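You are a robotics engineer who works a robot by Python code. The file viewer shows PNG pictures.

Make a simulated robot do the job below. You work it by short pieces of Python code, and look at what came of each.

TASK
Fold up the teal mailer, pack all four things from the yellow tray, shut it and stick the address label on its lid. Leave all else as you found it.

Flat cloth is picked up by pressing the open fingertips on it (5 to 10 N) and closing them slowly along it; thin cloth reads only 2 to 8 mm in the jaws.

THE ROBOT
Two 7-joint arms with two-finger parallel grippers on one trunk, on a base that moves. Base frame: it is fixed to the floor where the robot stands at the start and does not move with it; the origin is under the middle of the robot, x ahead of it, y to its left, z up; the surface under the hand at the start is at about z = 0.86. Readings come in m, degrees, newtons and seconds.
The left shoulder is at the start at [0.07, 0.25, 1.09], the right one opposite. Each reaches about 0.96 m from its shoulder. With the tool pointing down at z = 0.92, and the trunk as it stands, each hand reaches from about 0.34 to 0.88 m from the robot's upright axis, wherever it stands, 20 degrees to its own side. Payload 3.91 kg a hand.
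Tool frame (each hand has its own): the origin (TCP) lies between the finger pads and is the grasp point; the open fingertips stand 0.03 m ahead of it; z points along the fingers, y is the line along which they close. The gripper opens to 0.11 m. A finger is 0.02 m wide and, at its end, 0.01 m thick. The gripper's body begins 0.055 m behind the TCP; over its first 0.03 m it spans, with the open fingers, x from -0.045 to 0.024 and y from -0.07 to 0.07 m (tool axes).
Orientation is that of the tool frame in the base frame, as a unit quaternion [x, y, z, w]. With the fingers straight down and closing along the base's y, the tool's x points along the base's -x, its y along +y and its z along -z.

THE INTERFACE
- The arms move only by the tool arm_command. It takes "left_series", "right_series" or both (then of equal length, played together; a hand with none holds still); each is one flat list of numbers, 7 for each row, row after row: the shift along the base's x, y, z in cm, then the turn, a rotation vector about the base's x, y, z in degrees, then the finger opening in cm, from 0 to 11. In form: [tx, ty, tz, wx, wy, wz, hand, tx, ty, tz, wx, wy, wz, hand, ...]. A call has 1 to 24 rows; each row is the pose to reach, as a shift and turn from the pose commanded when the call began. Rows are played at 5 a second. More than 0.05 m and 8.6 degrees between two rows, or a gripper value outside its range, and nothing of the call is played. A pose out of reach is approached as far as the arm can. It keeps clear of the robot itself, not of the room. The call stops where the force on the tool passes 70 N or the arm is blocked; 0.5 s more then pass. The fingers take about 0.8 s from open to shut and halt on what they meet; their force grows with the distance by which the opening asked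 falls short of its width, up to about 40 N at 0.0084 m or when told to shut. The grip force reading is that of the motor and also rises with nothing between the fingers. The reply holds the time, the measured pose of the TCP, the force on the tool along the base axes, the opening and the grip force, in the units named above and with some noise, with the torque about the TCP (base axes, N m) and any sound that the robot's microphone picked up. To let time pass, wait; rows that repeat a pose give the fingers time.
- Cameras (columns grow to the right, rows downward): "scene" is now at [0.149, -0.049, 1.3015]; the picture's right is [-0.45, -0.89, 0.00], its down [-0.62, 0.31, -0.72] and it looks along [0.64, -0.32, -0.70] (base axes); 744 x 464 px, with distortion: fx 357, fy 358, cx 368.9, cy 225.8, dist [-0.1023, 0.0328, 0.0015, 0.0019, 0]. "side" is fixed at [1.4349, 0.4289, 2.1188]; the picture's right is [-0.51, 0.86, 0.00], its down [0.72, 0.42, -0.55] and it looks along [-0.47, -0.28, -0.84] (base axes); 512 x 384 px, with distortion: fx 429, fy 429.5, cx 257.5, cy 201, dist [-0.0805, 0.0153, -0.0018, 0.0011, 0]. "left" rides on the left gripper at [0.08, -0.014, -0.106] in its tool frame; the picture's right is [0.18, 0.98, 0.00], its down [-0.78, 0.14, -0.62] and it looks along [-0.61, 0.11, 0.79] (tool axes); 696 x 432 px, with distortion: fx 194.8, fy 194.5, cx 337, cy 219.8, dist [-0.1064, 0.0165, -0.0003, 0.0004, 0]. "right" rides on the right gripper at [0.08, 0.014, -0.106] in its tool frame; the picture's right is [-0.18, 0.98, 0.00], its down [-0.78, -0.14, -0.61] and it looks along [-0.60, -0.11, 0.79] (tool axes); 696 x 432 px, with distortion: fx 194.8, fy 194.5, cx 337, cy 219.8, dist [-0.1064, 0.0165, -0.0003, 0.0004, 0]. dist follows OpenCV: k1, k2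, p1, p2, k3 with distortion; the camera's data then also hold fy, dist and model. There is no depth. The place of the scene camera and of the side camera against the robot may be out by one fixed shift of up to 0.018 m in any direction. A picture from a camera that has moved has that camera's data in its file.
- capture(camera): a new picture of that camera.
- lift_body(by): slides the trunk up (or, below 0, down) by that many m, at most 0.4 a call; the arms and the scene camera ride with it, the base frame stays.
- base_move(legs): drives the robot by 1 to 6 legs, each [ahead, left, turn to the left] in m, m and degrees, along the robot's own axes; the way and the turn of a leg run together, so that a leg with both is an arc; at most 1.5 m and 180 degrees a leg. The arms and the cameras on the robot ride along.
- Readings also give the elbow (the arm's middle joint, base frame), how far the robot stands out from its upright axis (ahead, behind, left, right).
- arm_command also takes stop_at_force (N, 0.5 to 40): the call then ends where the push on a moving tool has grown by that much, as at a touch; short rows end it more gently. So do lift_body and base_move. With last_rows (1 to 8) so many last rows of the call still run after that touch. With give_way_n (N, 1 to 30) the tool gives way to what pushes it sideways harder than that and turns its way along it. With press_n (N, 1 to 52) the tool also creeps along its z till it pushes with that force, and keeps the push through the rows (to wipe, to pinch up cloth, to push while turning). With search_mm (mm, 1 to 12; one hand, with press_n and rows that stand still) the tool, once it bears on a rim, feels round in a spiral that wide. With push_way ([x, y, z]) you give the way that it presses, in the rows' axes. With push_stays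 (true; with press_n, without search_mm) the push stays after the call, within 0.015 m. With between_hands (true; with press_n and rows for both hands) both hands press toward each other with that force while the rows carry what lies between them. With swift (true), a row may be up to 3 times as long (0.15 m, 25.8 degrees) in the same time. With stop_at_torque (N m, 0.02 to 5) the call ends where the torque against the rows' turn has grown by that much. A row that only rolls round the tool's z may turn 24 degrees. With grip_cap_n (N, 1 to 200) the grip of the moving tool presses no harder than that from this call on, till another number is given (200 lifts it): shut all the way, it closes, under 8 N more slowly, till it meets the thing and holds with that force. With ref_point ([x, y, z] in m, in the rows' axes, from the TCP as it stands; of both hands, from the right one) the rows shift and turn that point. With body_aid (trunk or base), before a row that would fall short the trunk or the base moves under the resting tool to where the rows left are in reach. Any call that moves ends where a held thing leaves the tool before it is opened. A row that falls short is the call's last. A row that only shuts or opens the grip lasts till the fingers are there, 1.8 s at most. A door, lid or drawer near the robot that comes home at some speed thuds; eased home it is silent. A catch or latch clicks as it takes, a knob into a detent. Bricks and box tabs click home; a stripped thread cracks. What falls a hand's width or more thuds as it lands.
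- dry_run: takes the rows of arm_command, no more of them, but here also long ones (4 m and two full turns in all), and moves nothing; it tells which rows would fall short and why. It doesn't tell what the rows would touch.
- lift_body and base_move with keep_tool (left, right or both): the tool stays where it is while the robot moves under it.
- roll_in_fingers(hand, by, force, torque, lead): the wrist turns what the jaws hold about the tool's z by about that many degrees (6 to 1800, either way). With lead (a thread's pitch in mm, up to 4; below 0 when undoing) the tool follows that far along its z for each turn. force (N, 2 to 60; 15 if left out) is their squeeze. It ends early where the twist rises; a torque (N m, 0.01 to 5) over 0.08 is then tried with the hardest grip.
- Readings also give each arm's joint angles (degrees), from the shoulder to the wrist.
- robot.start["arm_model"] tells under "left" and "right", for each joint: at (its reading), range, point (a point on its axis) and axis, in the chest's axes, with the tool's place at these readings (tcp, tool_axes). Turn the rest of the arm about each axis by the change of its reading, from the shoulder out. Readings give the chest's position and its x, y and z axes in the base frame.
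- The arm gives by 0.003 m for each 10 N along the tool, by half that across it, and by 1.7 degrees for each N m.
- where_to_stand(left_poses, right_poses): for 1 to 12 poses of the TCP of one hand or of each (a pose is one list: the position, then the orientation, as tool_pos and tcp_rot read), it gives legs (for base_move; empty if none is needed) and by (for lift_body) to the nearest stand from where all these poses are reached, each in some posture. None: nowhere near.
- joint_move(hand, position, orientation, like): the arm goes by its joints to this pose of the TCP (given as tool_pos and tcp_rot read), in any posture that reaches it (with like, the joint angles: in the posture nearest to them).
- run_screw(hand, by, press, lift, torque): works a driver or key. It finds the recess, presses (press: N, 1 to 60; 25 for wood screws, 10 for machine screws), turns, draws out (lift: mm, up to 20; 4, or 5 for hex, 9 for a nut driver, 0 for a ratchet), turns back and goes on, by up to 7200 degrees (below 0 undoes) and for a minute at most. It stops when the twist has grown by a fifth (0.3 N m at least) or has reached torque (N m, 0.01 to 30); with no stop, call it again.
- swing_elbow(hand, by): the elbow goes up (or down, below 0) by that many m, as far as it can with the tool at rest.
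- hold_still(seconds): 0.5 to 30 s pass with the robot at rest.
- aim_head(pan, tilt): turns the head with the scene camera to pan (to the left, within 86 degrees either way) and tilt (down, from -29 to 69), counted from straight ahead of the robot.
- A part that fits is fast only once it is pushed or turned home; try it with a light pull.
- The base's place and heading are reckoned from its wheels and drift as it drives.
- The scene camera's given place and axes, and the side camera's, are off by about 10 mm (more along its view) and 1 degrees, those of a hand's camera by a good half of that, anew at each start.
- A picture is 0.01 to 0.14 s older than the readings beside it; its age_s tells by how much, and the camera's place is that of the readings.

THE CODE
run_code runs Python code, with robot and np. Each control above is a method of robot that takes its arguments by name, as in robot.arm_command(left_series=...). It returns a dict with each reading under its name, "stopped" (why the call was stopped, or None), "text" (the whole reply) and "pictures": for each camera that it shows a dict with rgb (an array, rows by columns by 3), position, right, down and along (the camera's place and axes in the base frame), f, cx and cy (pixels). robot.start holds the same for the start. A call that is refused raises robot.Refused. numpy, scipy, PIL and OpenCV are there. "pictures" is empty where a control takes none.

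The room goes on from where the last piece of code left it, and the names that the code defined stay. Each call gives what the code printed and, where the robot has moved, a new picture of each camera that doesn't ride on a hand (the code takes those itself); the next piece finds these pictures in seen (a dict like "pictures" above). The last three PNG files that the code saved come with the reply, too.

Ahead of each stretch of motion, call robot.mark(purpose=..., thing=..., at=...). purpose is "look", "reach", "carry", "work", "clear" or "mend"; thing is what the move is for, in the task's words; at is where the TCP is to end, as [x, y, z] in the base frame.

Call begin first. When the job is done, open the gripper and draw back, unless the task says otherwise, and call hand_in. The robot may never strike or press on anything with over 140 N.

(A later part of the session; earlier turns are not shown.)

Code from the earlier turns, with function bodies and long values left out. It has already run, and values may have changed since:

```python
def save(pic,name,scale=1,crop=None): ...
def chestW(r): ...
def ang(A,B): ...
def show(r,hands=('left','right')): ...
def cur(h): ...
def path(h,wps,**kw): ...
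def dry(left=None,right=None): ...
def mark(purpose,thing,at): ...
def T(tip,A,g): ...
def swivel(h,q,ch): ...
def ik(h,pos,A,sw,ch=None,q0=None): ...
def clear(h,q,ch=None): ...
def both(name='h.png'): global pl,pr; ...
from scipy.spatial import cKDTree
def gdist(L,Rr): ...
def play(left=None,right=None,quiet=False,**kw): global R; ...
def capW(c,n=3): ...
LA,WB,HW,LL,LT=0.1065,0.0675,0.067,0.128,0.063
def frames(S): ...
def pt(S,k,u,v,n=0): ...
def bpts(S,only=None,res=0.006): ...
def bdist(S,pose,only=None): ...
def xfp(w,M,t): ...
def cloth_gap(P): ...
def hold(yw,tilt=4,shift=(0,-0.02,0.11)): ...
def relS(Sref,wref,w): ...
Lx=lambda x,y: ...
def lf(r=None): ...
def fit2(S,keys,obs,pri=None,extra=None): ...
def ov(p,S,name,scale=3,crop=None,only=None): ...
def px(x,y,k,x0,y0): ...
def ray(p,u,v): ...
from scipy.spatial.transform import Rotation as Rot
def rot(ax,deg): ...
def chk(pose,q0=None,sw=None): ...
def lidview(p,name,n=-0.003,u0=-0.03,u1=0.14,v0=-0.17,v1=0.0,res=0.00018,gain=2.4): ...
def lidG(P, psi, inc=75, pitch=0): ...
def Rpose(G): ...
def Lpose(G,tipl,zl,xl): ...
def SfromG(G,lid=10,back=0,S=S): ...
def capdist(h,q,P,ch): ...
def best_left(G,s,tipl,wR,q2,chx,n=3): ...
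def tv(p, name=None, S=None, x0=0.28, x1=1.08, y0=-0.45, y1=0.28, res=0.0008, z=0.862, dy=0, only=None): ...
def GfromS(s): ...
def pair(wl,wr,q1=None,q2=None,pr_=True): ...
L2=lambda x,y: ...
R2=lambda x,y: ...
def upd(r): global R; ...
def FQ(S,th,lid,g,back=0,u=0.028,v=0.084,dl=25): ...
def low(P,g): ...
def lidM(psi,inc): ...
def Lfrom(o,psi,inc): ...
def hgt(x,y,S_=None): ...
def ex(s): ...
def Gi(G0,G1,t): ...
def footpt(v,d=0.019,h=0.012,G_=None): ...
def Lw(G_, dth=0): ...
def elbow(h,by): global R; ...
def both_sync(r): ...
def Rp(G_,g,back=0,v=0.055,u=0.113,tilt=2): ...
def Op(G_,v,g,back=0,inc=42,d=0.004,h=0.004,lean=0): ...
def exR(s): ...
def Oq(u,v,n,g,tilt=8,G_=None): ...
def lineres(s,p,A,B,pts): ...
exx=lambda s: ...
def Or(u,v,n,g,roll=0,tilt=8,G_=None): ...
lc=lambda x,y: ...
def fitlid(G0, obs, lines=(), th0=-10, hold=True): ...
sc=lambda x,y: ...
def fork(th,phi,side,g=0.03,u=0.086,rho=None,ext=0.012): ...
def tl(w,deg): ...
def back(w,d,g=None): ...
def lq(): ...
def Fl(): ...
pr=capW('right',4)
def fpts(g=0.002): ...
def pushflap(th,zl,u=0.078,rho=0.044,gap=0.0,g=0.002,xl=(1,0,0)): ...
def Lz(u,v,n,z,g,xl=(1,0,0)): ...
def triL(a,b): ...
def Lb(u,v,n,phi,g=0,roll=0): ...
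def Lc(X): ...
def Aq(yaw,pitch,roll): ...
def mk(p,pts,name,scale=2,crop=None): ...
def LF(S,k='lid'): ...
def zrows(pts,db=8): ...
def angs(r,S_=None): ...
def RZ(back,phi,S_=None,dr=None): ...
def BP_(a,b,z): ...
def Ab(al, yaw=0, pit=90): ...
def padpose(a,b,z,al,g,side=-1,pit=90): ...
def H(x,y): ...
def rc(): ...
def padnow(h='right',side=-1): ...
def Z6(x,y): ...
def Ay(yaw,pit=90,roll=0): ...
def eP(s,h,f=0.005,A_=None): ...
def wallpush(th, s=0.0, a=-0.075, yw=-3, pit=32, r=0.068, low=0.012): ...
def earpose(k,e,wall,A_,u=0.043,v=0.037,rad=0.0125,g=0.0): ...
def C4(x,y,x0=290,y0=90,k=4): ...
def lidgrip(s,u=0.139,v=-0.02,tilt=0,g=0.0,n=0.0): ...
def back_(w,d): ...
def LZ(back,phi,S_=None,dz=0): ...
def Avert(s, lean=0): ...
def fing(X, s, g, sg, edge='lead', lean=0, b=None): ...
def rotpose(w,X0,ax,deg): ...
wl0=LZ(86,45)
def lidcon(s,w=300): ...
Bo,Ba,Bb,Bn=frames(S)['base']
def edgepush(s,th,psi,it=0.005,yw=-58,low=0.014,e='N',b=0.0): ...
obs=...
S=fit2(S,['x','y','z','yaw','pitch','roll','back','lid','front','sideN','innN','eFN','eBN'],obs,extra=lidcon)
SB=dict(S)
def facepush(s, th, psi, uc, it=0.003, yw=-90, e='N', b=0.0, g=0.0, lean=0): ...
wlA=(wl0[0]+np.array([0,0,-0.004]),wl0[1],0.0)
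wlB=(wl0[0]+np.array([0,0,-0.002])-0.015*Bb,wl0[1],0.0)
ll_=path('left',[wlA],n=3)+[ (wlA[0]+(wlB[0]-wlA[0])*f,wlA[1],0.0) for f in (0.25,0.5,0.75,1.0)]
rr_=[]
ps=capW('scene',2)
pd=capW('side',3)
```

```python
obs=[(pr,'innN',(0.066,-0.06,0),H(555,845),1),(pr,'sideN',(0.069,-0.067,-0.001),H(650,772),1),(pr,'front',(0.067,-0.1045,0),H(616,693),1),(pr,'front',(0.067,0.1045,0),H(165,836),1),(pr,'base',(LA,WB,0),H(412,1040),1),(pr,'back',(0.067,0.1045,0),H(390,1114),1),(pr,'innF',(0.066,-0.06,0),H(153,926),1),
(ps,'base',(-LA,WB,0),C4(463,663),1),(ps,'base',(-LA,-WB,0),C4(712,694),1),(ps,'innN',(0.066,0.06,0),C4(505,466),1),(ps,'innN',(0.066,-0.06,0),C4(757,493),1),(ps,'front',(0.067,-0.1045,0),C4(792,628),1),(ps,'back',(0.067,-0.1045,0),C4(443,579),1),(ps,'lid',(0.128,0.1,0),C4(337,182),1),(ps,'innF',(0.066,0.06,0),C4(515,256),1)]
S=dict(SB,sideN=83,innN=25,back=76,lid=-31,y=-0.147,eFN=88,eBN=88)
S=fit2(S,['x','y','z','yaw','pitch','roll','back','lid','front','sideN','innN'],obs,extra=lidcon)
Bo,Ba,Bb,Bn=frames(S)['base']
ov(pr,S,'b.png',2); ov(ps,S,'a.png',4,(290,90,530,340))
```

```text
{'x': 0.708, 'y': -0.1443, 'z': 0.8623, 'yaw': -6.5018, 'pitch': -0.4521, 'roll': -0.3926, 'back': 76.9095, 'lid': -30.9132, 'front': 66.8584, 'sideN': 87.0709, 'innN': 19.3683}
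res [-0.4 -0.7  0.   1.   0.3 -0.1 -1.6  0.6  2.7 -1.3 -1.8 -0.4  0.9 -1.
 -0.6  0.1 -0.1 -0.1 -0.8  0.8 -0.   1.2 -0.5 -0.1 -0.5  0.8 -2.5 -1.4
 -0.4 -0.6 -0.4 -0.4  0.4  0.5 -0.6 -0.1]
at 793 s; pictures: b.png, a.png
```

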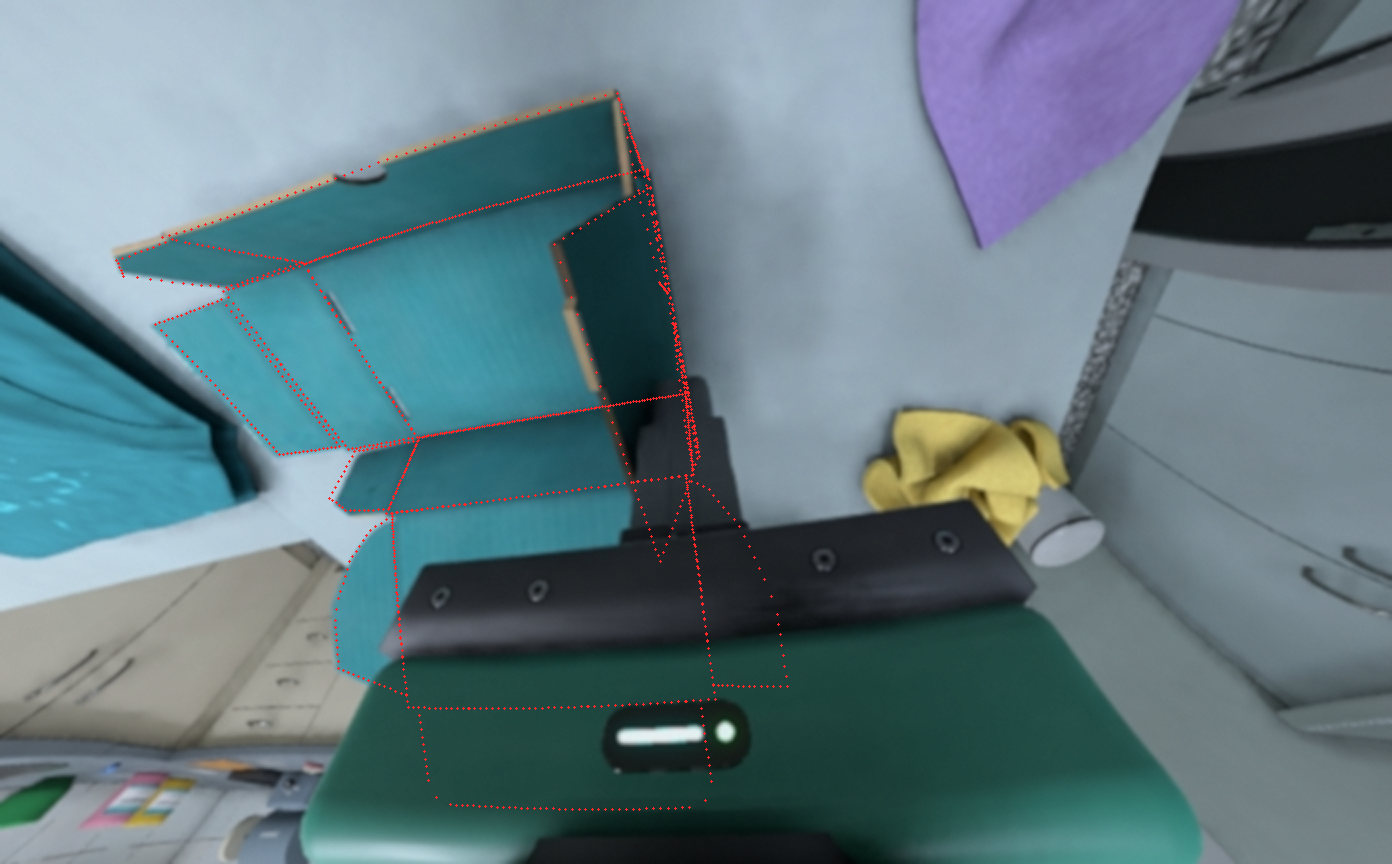

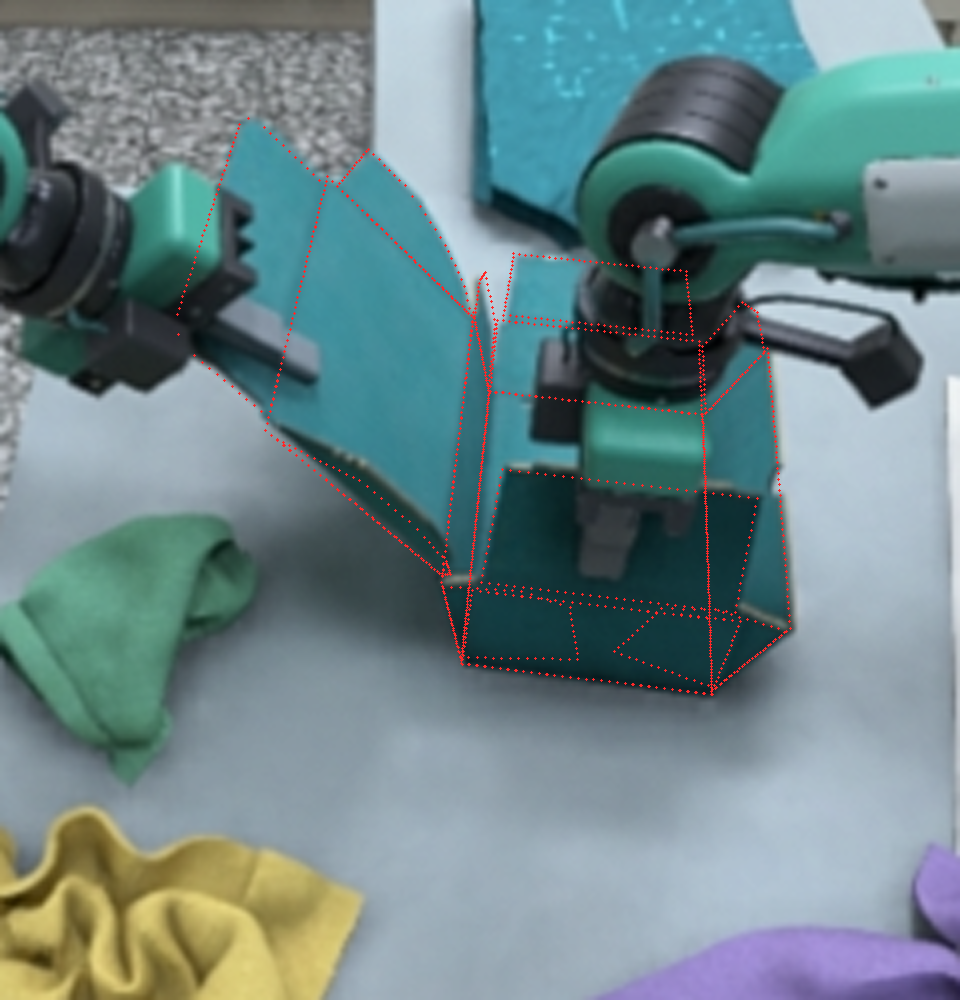

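```python
S.update(pitch=0,roll=0,z=0.8612)
Bo,Ba,Bb,Bn=frames(S)['base']
rr_=[facepush(S,90,ps_,uc,it=0.001,b=b_,g=g) for ps_,uc,b_,g in ((26,0.031,0.010,0.0),(37,0.035,0.009,0.008),(48,0.04,0.008,0.02),(59,0.045,0.007,0.034),(70,0.049,0.006,0.048),(81,0.052,0.005,0.06),(92,0.054,0.005,0.07))]
for w in rr_: print(w[0].round(3),end=' ')
dry(right=rr_)
mark('work','teal mailer',rr_[-1][0])
R=play(right=rr_); show(R,['left']); rc()
both('h.png'); ps=capW('scene',2); pd=capW('side',3); save(pd,'a.png',6,(190,200,360,360)); save(ps,'b.png',6,(370,140,510,290))
```

```text
[ 0.608 -0.123  0.995] [ 0.612 -0.124  0.995] [ 0.615 -0.126  0.994] [ 0.618 -0.127  0.99 ] [ 0.619 -0.128  0.983] [ 0.619 -0.129  0.974] [ 0.617 -0.129  0.964] every row is in reach
t 795.1 stopped: None
  right tcp [ 0.6167 -0.1298  0.966 ] tip [ 0.6171 -0.1298  0.936 ] z [ 0.01 -0.   -1.  ] F [-0.2  1.3  6.3] T [-0.03 -0.29  0.07] w 0.0698 gf 1.0 
     elbow [ 0.44 -0.42  1.3 ] [90.9, 31.2, -113.5, 92.3, -91.1, 66.5, 160.0]
  >> right joints allow a turn about the tool's z of: [10.0, -330.0]
t 795.1 stopped: None
  left tcp [0.6691 0.0461 1.0258] tip [0.676  0.0252 1.0054] z [ 0.23 -0.7  -0.68] F [ 0.2 -0.3 -1.6] T [0.23 0.   0.16] w 0.0023 gf 39.9 
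     elbow [0.4  0.46 1.26] [83.4, 31.3, -102.2, 87.4, 108.8, -30.2, -140.1]
  >> right joints allow a turn about the tool's z of: [10.0, -330.0]
swivel 18 [0.121 0.065 0.188 0.209 0.136] door 0.18 arms 0.103
at 795 s; pictures: scene, side, h.png, a.png, b.png
```

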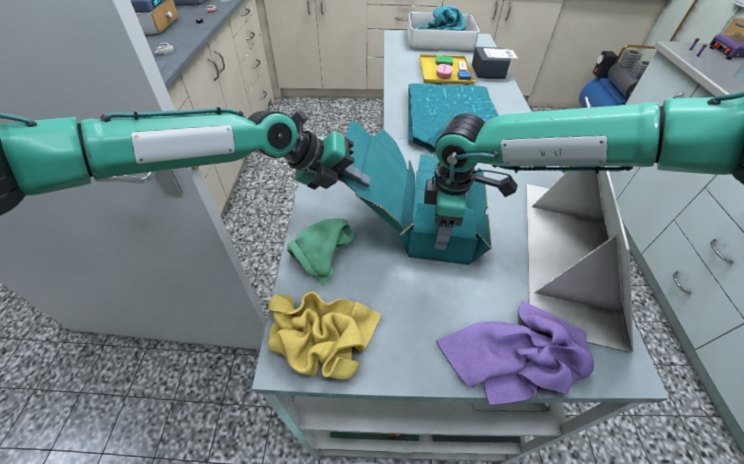

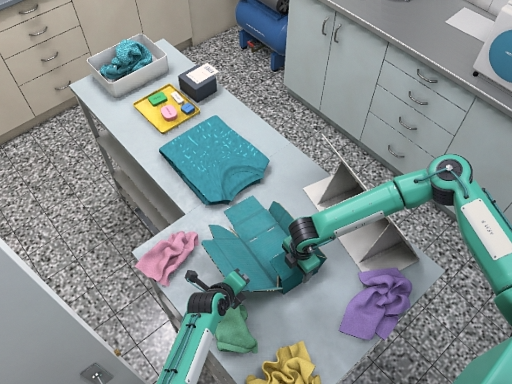

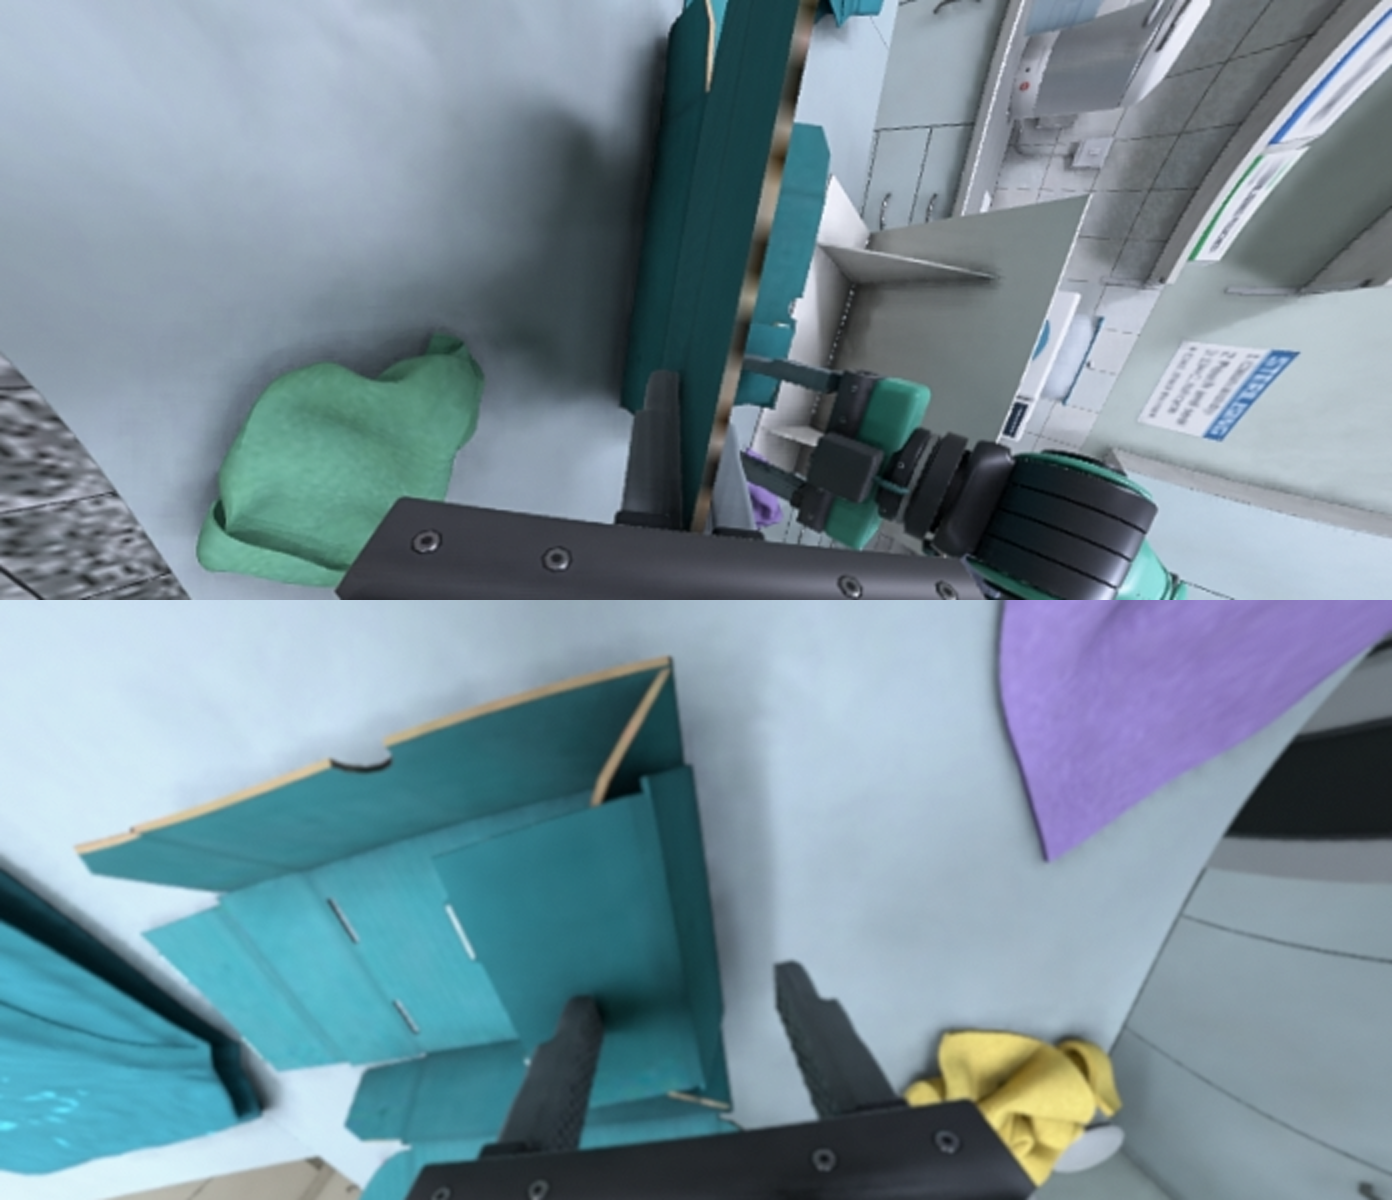

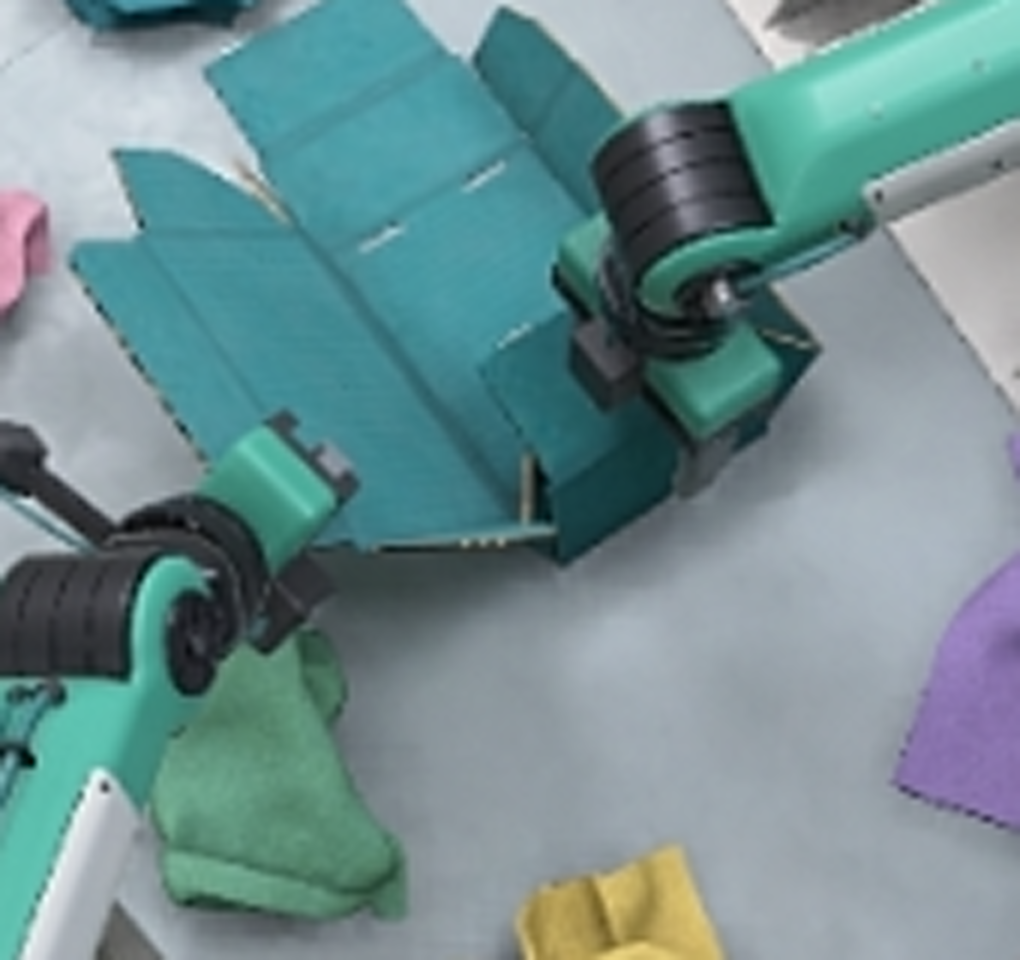

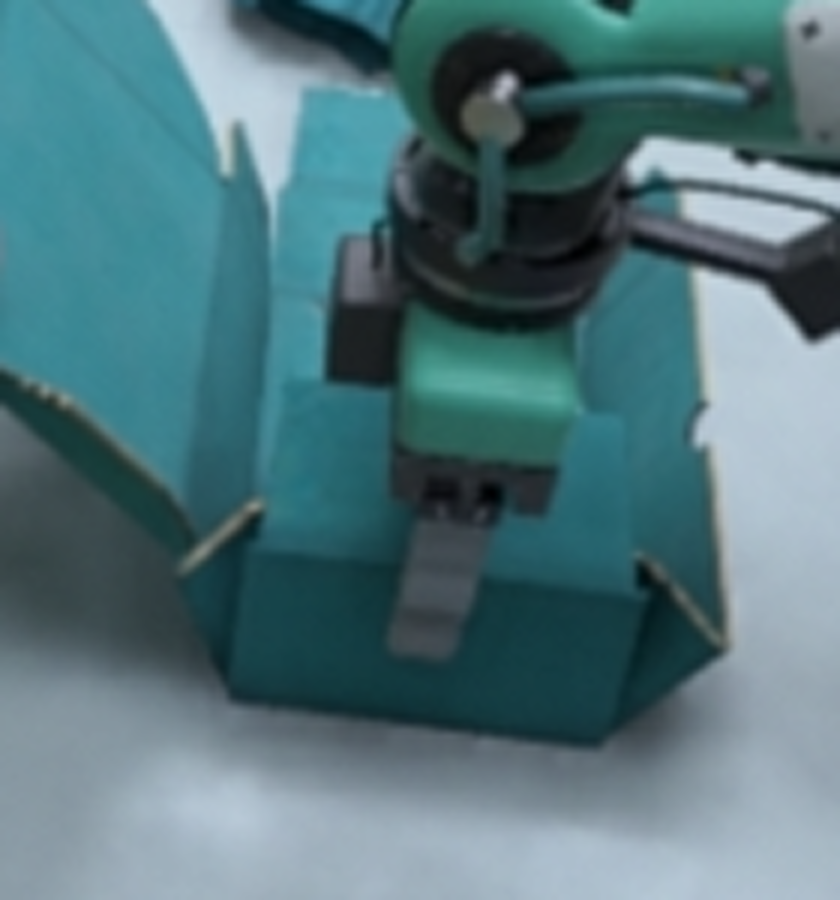

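```python
def C6(x,y): return C4(x,y,370,140,6)
obs=[(pr,'innN',(0.066,-0.06,-0.0015),H(431,857),1),(pr,'sideN',(0.069,-0.067,-0.001),H(641,778),1),(pr,'base',(-LA,-WB,-0.001),H(692,766),1),(pr,'front',(0.067,-0.1045,0),H(670,659),1),(pr,'front',(0.067,0.1045,0),H(133,830),1),(pr,'back',(0.067,0.1045,0),H(402,1142),1),(pr,'innF',(0.066,-0.06,0),H(142,934),1),
(pr,'eFN',(0.04,0.062,0),H(603,785),0.7),(pr,'back',(0.067,-0.1045,0),H(728,1107),1),(pr,'eBN',(0.04,0.062,0),H(668,1093),0.3),
(ps,'base',(-LA,WB,0),C6(229,698),1),(ps,'base',(-LA,-WB,0),C6(600,745),1),(ps,'innN',(0.066,0.06,0),C6(287,380),1),(ps,'innN',(0.066,-0.06,0),C6(622,415),1),(ps,'front',(0.067,-0.1045,0),C6(730,645),1),(ps,'back',(0.067,-0.1045,0),C6(180,572),1),(ps,'sideN',(0.069,0.067,-0.001),C6(250,548),1),(ps,'sideN',(0.069,-0.067,-0.001),C6(645,597),1),(ps,'eBN',(0.04,0.062,0),C6(255,505),1),(ps,'eFN',(0.04,0.062,0),C6(645,560),1)]
S1_=dict(S,sideN=100,innN=80,back=72,lid=-26,eFN=115,eBN=120)
S1_=fit2(S1_,['x','y','z','yaw','back','lid','front','sideN','innN','eFN','eBN'],obs,extra=lidcon)
ov(pr,S1_,'b.png',3,(160,0,460,290)); ov(ps,S1_,'a.png',6,(370,140,510,290))
```

```text
{'x': 0.707, 'y': -0.1469, 'z': 0.8609, 'yaw': -6.7225, 'back': 72.1331, 'lid': -26.7081, 'front': 65.1574, 'sideN': 104.1013, 'innN': 71.7642, 'eFN': 132.4068, 'eBN': 143.8899}
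res [-0.8  0.4  0.5 -0.4 -1.6 -2.5  0.2 -0.9 -1.3 -0.1 -1.4 -0.2  2.2 -1.8
 -1.1  0.9  2.5  0.8 -0.5 -0.8 -1.8 -0.1 -1.   0.1 -1.5  0.3 -1.5  1.1
 -2.1  0.6 -0.9  0.6 -1.6 -0.4 -1.7 -0.4 -0.3  0.4 -1.9  0.3  0.3  0.2
  0.1  0.1  0.1 -0.2]
at 795 s; pictures: b.png, a.png
```

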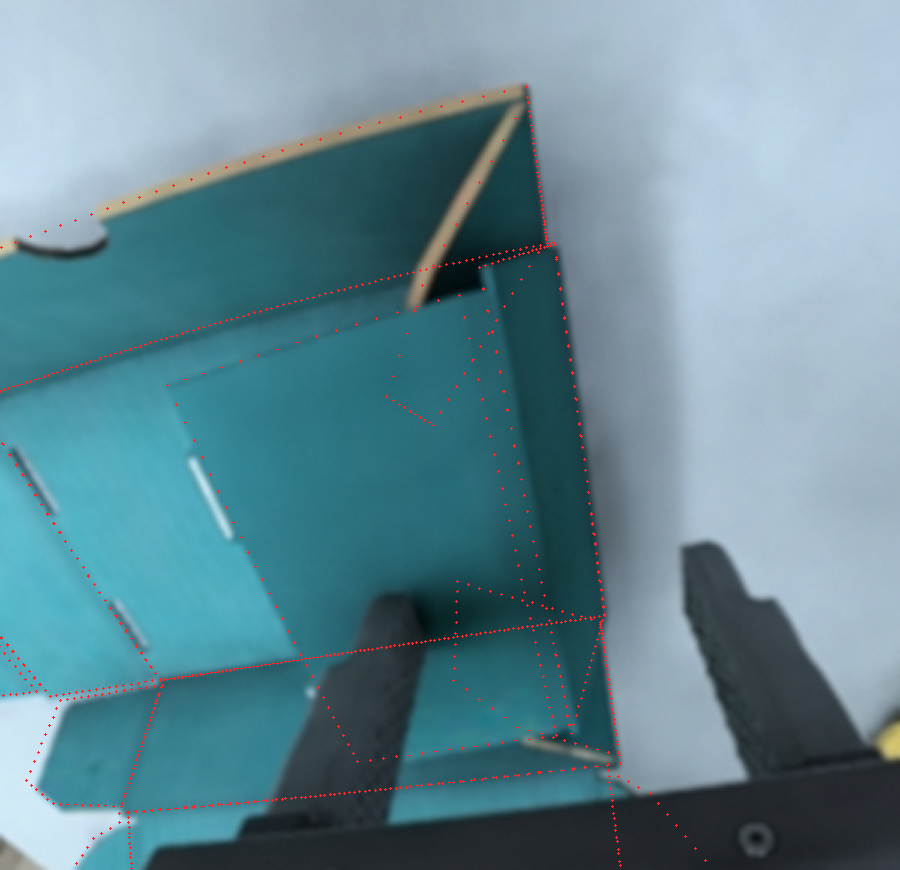

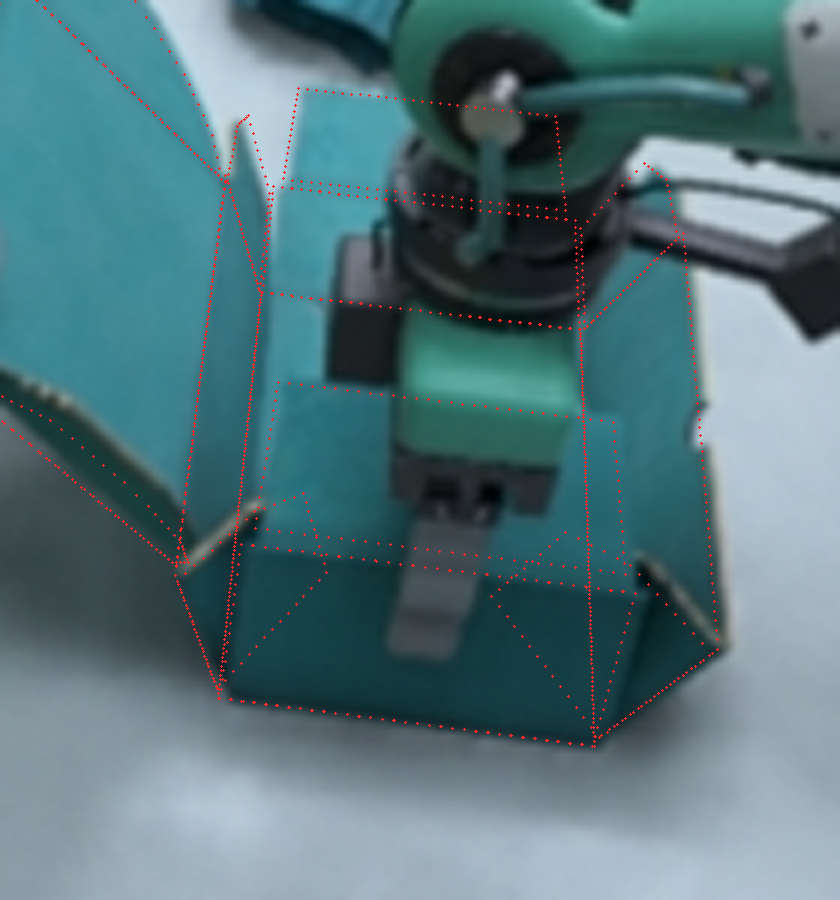

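```python
both('h.png')
ps=capW('scene',3); pd=capW('side',3)
save(ps,'s.png',2); save(pd,'d.png',3)
show(R); rc()
```

```text
t 795.1 stopped: None
  left tcp [0.6691 0.0461 1.0258] tip [0.676  0.0252 1.0054] z [ 0.23 -0.7  -0.68] F [ 0.2 -0.3 -1.6] T [0.23 0.   0.16] w 0.0023 gf 39.9 
     elbow [0.4  0.46 1.26] [83.4, 31.3, -102.2, 87.4, 108.8, -30.2, -140.1]
  right tcp [ 0.6167 -0.1298  0.966 ] tip [ 0.6171 -0.1298  0.936 ] z [ 0.01 -0.   -1.  ] F [-0.2  1.3  6.3] T [-0.03 -0.29  0.07] w 0.0698 gf 1.0 
     elbow [ 0.44 -0.42  1.3 ] [90.9, 31.2, -113.5, 92.3, -91.1, 66.5, 160.0]
  >> right joints allow a turn about the tool's z of: [10.0, -330.0]
swivel 18 [0.121 0.065 0.188 0.209 0.136] door 0.18 arms 0.103
at 795 s; pictures: h.png, s.png, d.png
```

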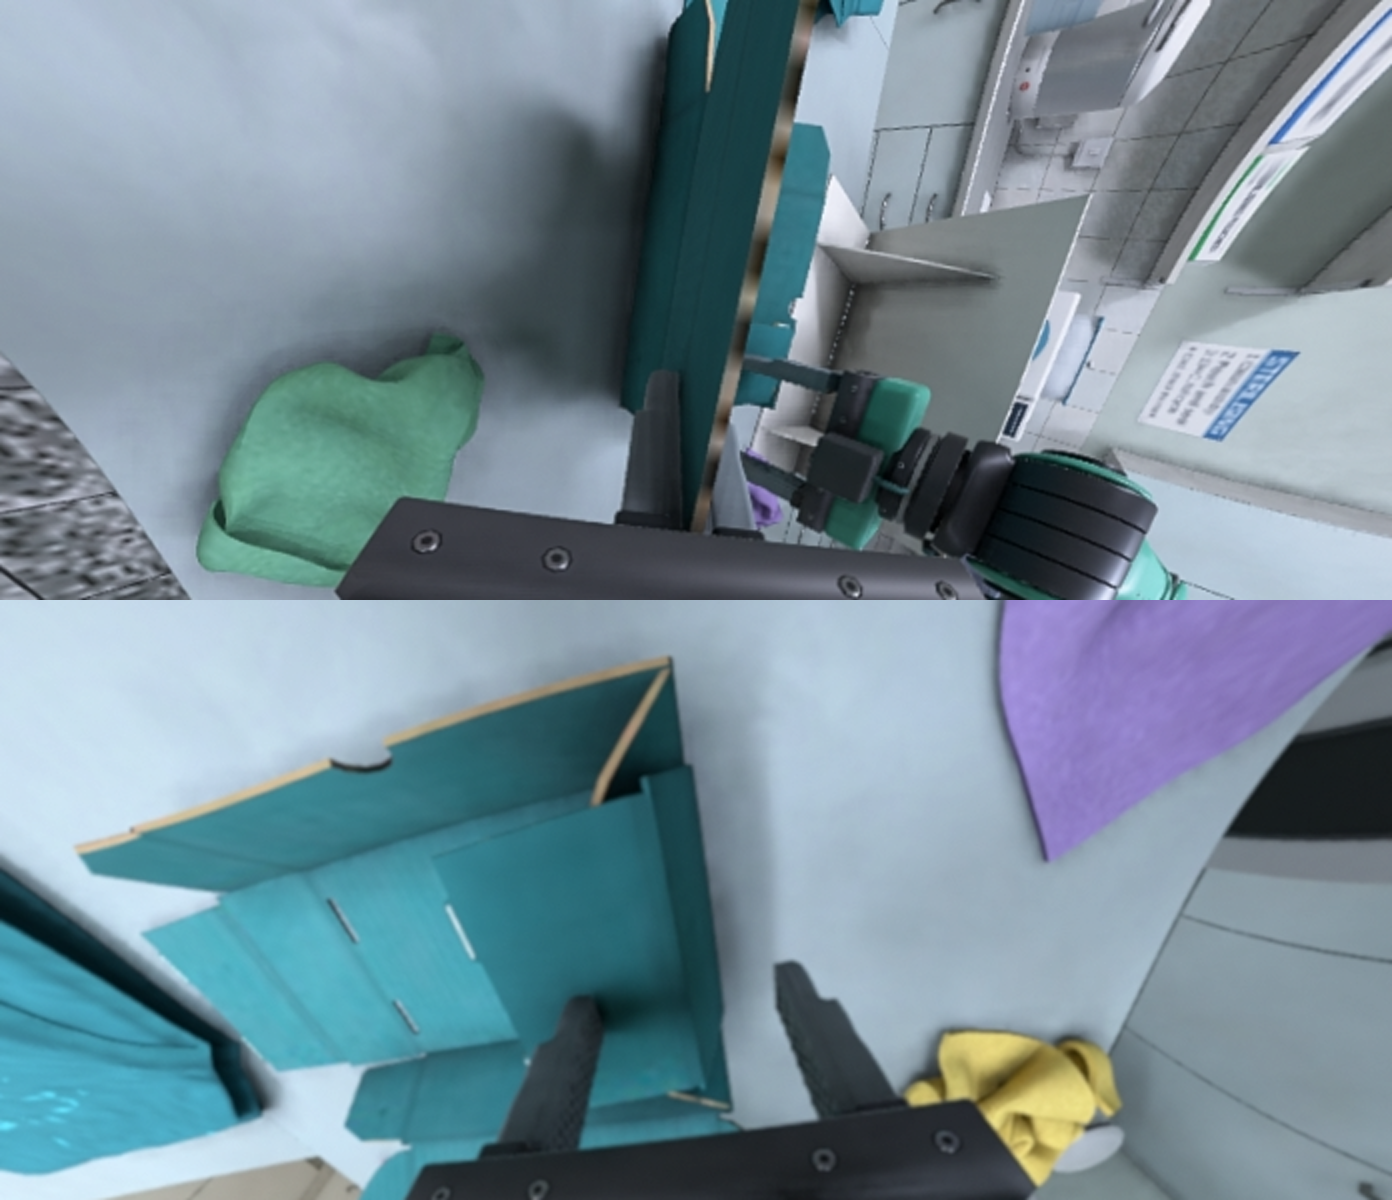

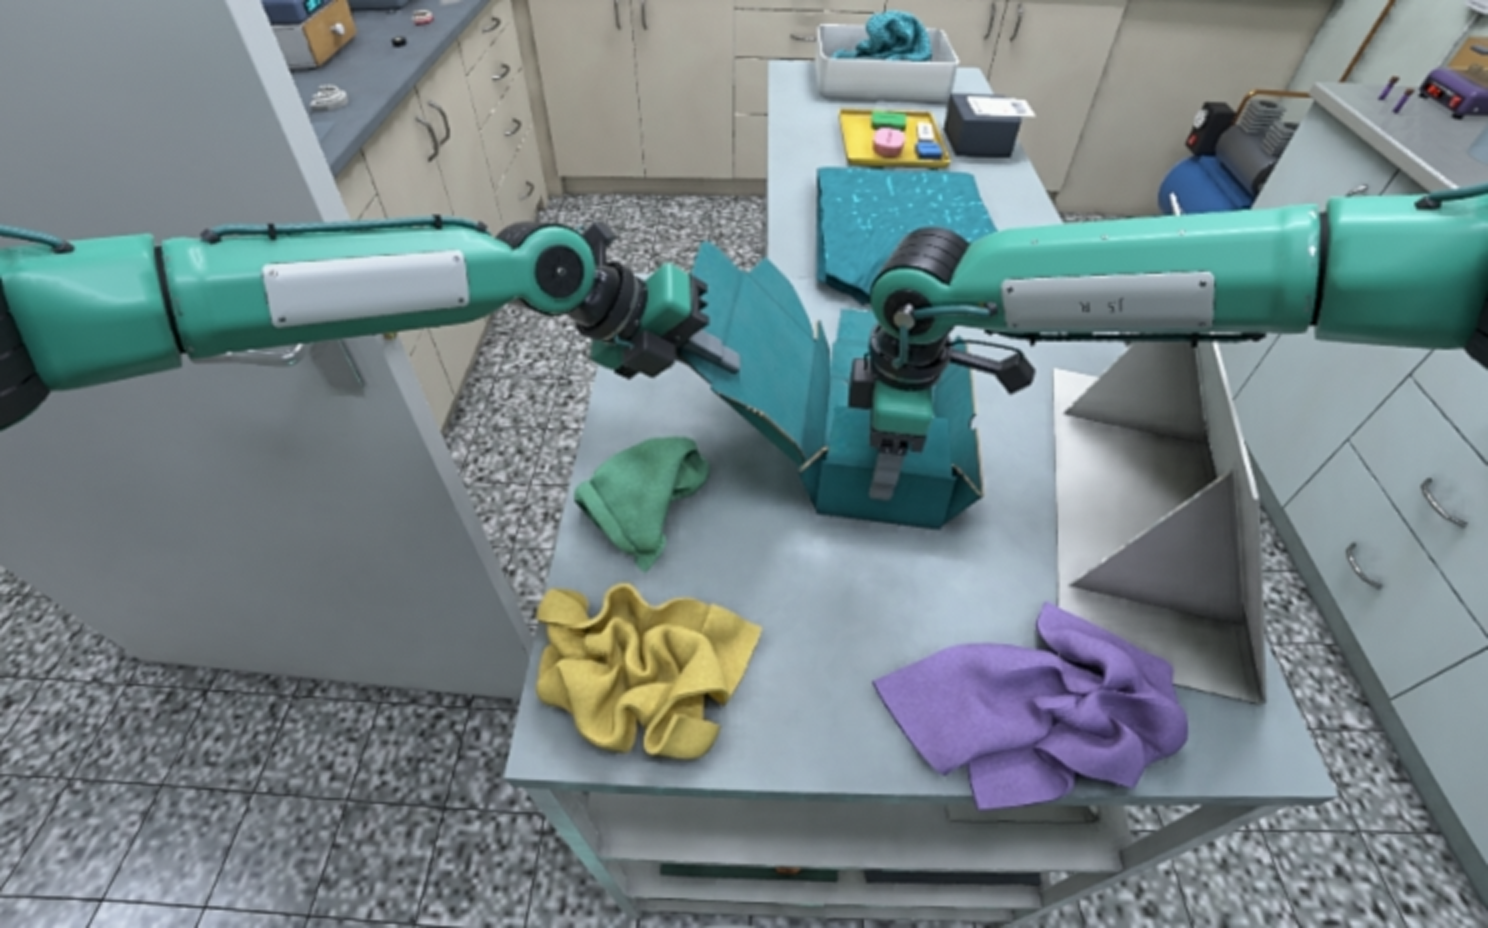

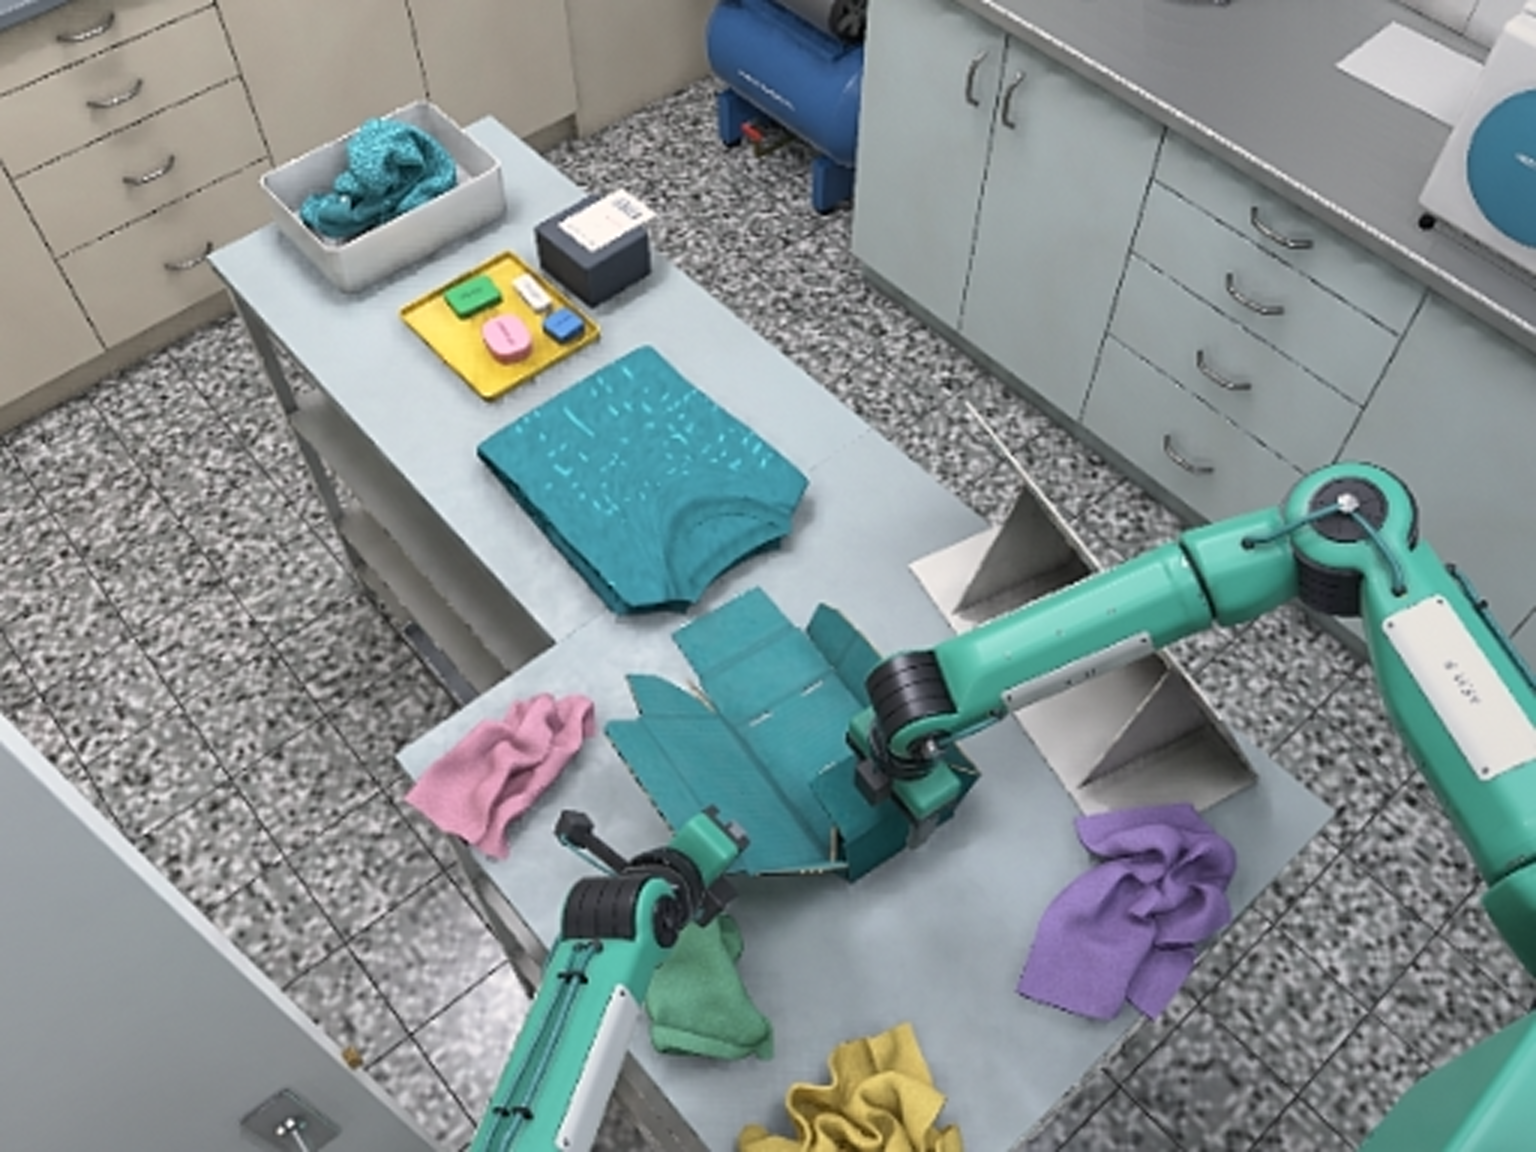

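```python
S=dict(S1_)
def inpose(s,A,g,r,b,press=0.0,e='N',sg=-1):
    o,U,V,N=frames(s)['inn'+e]; X=o+r*U+b*V-(0.0013-press)*N
    C=np.array([[x,sg*(g/2+y),0.03] for x in(-0.01,0.01) for y in (0,0.01)])@A.T
    d=C@N; w=np.exp((d-d.max())/0.0006); w/=w.sum(); c=w@C; c=c+N*(d.max()-c@N)
    return (X-c,A,g)
def At(psi,tau,s=None):
    s=s or S; a=np.array([np.cos(np.radians(s['yaw'])),np.sin(np.radians(s['yaw'])),0])
    return Rot.from_rotvec(a*np.radians(tau)).as_matrix()@Aq(s['yaw']+psi,90,0)
def boxc(p,s=None):
    s=s or S; y=np.radians(s['yaw']); d=np.array(p)-np.array([s['x'],s['y'],s['z']])
    return np.array([d[0]*np.cos(y)+d[1]*np.sin(y),-d[0]*np.sin(y)+d[1]*np.cos(y),d[2]])
def St(**k): s=dict(S); s.update(k); return s
def ftips(w,s=None):
    p,A,g=w; return [boxc(p+A@np.array([0,sg*g/2,0.03]),s).round(4) for sg in (-1,1)]
def fpts(w,sg):
    p,A,g=w; G_=np.array([[x,sg*(g/2+y*(0.01+0.006*(0.03-z)/0.085)),z] for x in np.linspace(-.01,.01,5) for y in (0,.5,1) for z in np.linspace(-0.055,0.03,30)]); return G_@A.T+p
def fd(w,sg,s,only=None): return round(float(cKDTree(bpts(s,only,0.003)).query(fpts(w,sg))[0].min()),4)
print('now',cur('right')[0],inpose(S,At(-90,0),0.07,0.039,0.003,0.002)[0],ftips(cur('right')))
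l0=LZ(72.1,45.4); print(l0[0]-cur('left')[0],ang(l0[1],cur('left')[1]))
ch=chestW(R); qL=np.array(R['left_joint angles']); qR=np.array(R['right_joint angles']); swL=swivel('left',qL,ch); swR=swivel('right',qR,ch)
wl=LZ(88,64)
for psi,tau,sd,inn,g in [(-75,0,96,66,0.085),(-45,0,90,62,0.11),(-18,7,90,62,0.11),(0,21,90,64,0.11),(0,21,90,75,0.078),(0,21,90,130,0.075)]:
    s=St(sideN=sd,innN=inn,back=88,lid=-24,eFN=100,eBN=92); w=inpose(s,At(psi,tau),g,0.039,0.004)
    print(psi,tau,ftips(w),'outer finger dist',fd(w,1,s),'lid',bdist(s,w,['lid','dustN','tuck'])[0]); pair(wl,w)
```

```text
now [ 0.617  -0.1289  0.964 ] [ 0.6191 -0.1335  0.9639] [array([-0.0564,  0.0075,  0.0731]), array([-0.1264,  0.0073,  0.0731])]
[ 0.0016  0.0005 -0.0003] 0.428101278423278
-75 0 [array([-0.0707,  0.0098,  0.0867]), array([-0.1528, -0.0122,  0.0867])] outer finger dist 0.054 lid 0.029
[  89.   21. -101.   87.   87.  -47. -117.] 0.0 [  92.   33. -114.   96.  -91.   67.  147.] 0.0 arm 0.026 g 0.017 door 0.215 board 0.067
-45 0 [array([-0.0837,  0.004 ,  0.0936]), array([-0.1615, -0.0738,  0.0936])] outer finger dist 0.0556 lid 0.041
[  89.   21. -101.   87.   87.  -47. -117.] 0.0 [  93.   38. -115.  101.  -92.   67.  116.] 0.0 arm 0.055 g 0.045 door 0.215 board 0.06
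-18 7 [array([-0.0812,  0.0007,  0.0933]), array([-0.1152, -0.1031,  0.0806])] outer finger dist 0.0221 lid 0.051
[  89.   21. -101.   87.   87.  -47. -117.] 0.0 [  92.   42. -114.   97.  -88.   61.   80.] 0.0 arm 0.077 g 0.077 door 0.215 board 0.038
0 21 [array([-0.0788,  0.004 ,  0.0924]), array([-0.0788, -0.0987,  0.0529])] outer finger dist 0.0057 lid 0.05
[  89.   21. -101.   87.   87.  -47. -117.] 0.0 [  89.   46. -114.   93.  -77.   49.   48.] 0.0 arm 0.107 g 0.107 door 0.215 board -0.001
0 21 [array([-0.0755,  0.004 ,  0.0851]), array([-0.0755, -0.0688,  0.0572])] outer finger dist 0.0128 lid 0.051
[  89.   21. -101.   87.   87.  -47. -117.] 0.0 [  89.   44. -114.   92.  -77.   48.   49.] 0.0 arm 0.094 g 0.102 door 0.215 board 0.005
0 21 [array([-0.0603,  0.0039,  0.0474]), array([-0.0603, -0.0661,  0.0206])] outer finger dist 0.0002 lid 0.053
[  89.   21. -101.   87.   87.  -47. -117.] 0.0 [  84.   41. -112.   86.  -77.   47.   46.] 0.0 arm 0.115 g 0.106 door 0.215 board -0.02
at 795 s; pictures: none, as the robot has not moved
```

```python
print(ch)
def chup(dz):
    c=chestW(R); return (c[0]+np.array([0,0,dz]),c[1])
for dz in (0,0.1,0.18):
  for sw in (18,35,50):
    out=[]
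    for psi,tau,sd,inn,g,dy in [(0,21,90,64,0.11,0),(0,21,90,125,0.075,0),(0,15,90,125,0.075,0),(0,21,90,64,0.11,0.04),(0,15,90,125,0.075,0.04)]:
        s=St(sideN=sd,innN=inn,y=S['y']+dy); w=inpose(s,At(psi,tau),g,0.039,0.004)
        q,e=ik('right',w[0],w[1],sw,chup(dz),qR); out.append((clear('right',q,chup(dz))[0].min(),round(e,2)))
    ql,el=ik('left',wl[0],wl[1],swL,chup(dz),qL)
    print(dz,sw,out,q.round(0),'L',ql.round(0),round(el,2))
print(robot.start['arm_model']['right'] if 0 else [ (j['range']) for j in robot.start['arm_model']['right']['joints']] if 'joints' in robot.start['arm_model']['right'] else robot.start['arm_model']['right'].keys())
```

```text
(array([0.0055, 0.0017, 1.3061]), array([[ 0.9993, -0.037 ,  0.0044],
       [ 0.037 ,  0.9993,  0.0004],
       [-0.0045, -0.0002,  1.    ]]))
0 18 [(np.float64(-0.0), np.float64(0.0)), (np.float64(-0.017), np.float64(0.0)), (np.float64(-0.001), np.float64(0.0)), (np.float64(0.016), np.float64(0.0)), (np.float64(0.016), np.float64(0.0))] [  86.   35. -113.   86.  -82.   51.   55.] L [  89.   21. -101.   87.   87.  -47. -117.] 0.0
0 35 [(np.float64(0.019), np.float64(0.0)), (np.float64(0.007), np.float64(0.0)), (np.float64(0.027), np.float64(0.0)), (np.float64(0.042), np.float64(0.0)), (np.float64(0.05), np.float64(0.0))] [  97.   29. -132.   86.  -67.   40.   51.] L [  89.   21. -101.   87.   87.  -47. -117.] 0.0
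0 50 [(np.float64(0.029), np.float64(0.0)), (np.float64(0.025), np.float64(0.0)), (np.float64(0.046), np.float64(0.0)), (np.float64(0.059), np.float64(0.0)), (np.float64(0.076), np.float64(0.0))] [ 104.   21. -147.   86.  -48.   31.   41.] L [  89.   21. -101.   87.   87.  -47. -117.] 0.0
0.1 18 [(np.float64(0.011), np.float64(0.0)), (np.float64(-0.001), np.float64(0.0)), (np.float64(0.017), np.float64(0.0)), (np.float64(0.031), np.float64(0.0)), (np.float64(0.037), np.float64(0.0))] [  76.   31. -113.   76.  -85.   46.   51.] L [  81.   19. -104.   81.   81.  -41. -119.] 0.0
0.1 35 [(np.float64(0.025), np.float64(0.0)), (np.float64(0.018), np.float64(0.0)), (np.float64(0.038), np.float64(0.0)), (np.float64(0.053), np.float64(0.0)), (np.float64(0.064), np.float64(0.0))] [  85.   25. -131.   76.  -69.   35.   47.] L [  81.   19. -104.   81.   81.  -41. -119.] 0.0
0.1 50 [(np.float64(0.035), np.float64(0.0)), (np.float64(0.034), np.float64(0.0)), (np.float64(0.055), np.float64(0.0)), (np.float64(0.067), np.float64(0.0)), (np.float64(0.085), np.float64(0.0))] [  92.   19. -146.   76.  -49.   27.   38.] L [  81.   19. -104.   81.   81.  -41. -119.] 0.0
0.18 18 [(np.float64(0.019), np.float64(0.0)), (np.float64(0.013), np.float64(0.0)), (np.float64(0.031), np.float64(0.0)), (np.float64(0.043), np.float64(0.0)), (np.float64(0.055), np.float64(0.0))] [  68.   26. -112.   64.  -83.   41.   45.] L [  74.   16. -106.   74.   79.  -35. -122.] 0.0
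0.18 35 [(np.float64(0.031), np.float64(0.0)), (np.float64(0.027), np.float64(0.0)), (np.float64(0.048), np.float64(0.0)), (np.float64(0.06), np.float64(0.0)), (np.float64(0.076), np.float64(0.0))] [  76.   21. -130.   64.  -66.   32.   40.] L [  74.   16. -106.   74.   79.  -35. -122.] 0.0
0.18 50 [(np.float64(0.038), np.float64(0.0)), (np.float64(0.039), np.float64(0.0)), (np.float64(0.06), np.float64(0.0)), (np.float64(0.071), np.float64(0.0)), (np.float64(0.092), np.float64(0.0))] [  81.   16. -145.   64.  -45.   26.   31.] L [  74.   16. -106.   74.   79.  -35. -122.] 0.0
dict_keys(['at', 'range', 'point', 'axis', 'slides', 'tcp', 'tool_axes'])
at 795 s; pictures: none, as the robot has not moved
```

```python
def relL(back,phi,ref):
    a=LZ(*ref); b=LZ(back,phi); c=cur('left'); Q=b[1]@a[1].T
    return (b[0]+Q@(c[0]-a[0]),Q@c[1],0.0)
wl=relL(87,63,(72.1,45.4))
WRs=[]
for psi,sd,inn,g,pr_ in [(-82,99,69,0.08,0.0015),(-70,94,66,0.09,0.001),(-55,91,66,0.10,0.0005),(-35,90,68,0.11,0)]:
    WRs.append(inpose(St(sideN=sd,innN=inn),At(psi,0),g,0.039,0.006,pr_))
n=14
rl=path('left',[wl],n=n); rr=path('right',WRs,n=n)
print([pair(a,b,pr_=False) for a,b in zip(rl,rr)][::2])
print(min(bdist(St(back=72.1+15*i/13,lid=-26.7+2.7*i/13),rr[i],['lid','dustN','tuck'])[0] for i in range(n)))
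mark('mend','near side wall of the mailer',rr[-1][0])
r=play(left=rl,right=rr); rc(); both('h.png')
```

```text
[(0.092, np.float64(0.063), np.float64(0.18)), (0.084, np.float64(0.066), np.float64(0.187)), (0.07, np.float64(0.067), np.float64(0.192)), (0.062, np.float64(0.065), np.float64(0.198)), (0.058, np.float64(0.062), np.float64(0.203)), (0.058, np.float64(0.059), np.float64(0.208)), (0.054, np.float64(0.056), np.float64(0.212))]
0.041
t 798.8 stopped: None
  left tcp [ 0.6623 -0.0069  1.0548] tip [ 0.6699 -0.0207  1.0293] z [ 0.25 -0.46 -0.85] F [ 0.9 -0.9 -1.8] T [ 0.02 -0.51  0.09] w 0.0023 gf 40.0 
     elbow [0.44 0.38 1.35] [96.9, 19.2, -113.7, 87.7, 95.8, -37.1, -117.9]
  right tcp [ 0.5887 -0.1748  0.9811] tip [ 0.589  -0.1746  0.9511] z [ 0.01  0.01 -1.  ] F [ 0.5 -1.1  3. ] T [ 0.13 -0.14 -0.03] w 0.1089 gf 0.3 
     elbow [ 0.41 -0.47  1.32] [92.6, 39.0, -114.5, 100.1, -92.7, 66.4, 105.3]
  >> left joints allow a turn about the tool's z of: [50.0, -290.0]
  >> right joints allow a turn about the tool's z of: [60.0, -270.0]
swivel 17 [0.154 0.056 0.137 0.119 0.123] door 0.216 arms 0.062
at 799 s; pictures: scene, side, h.png
```

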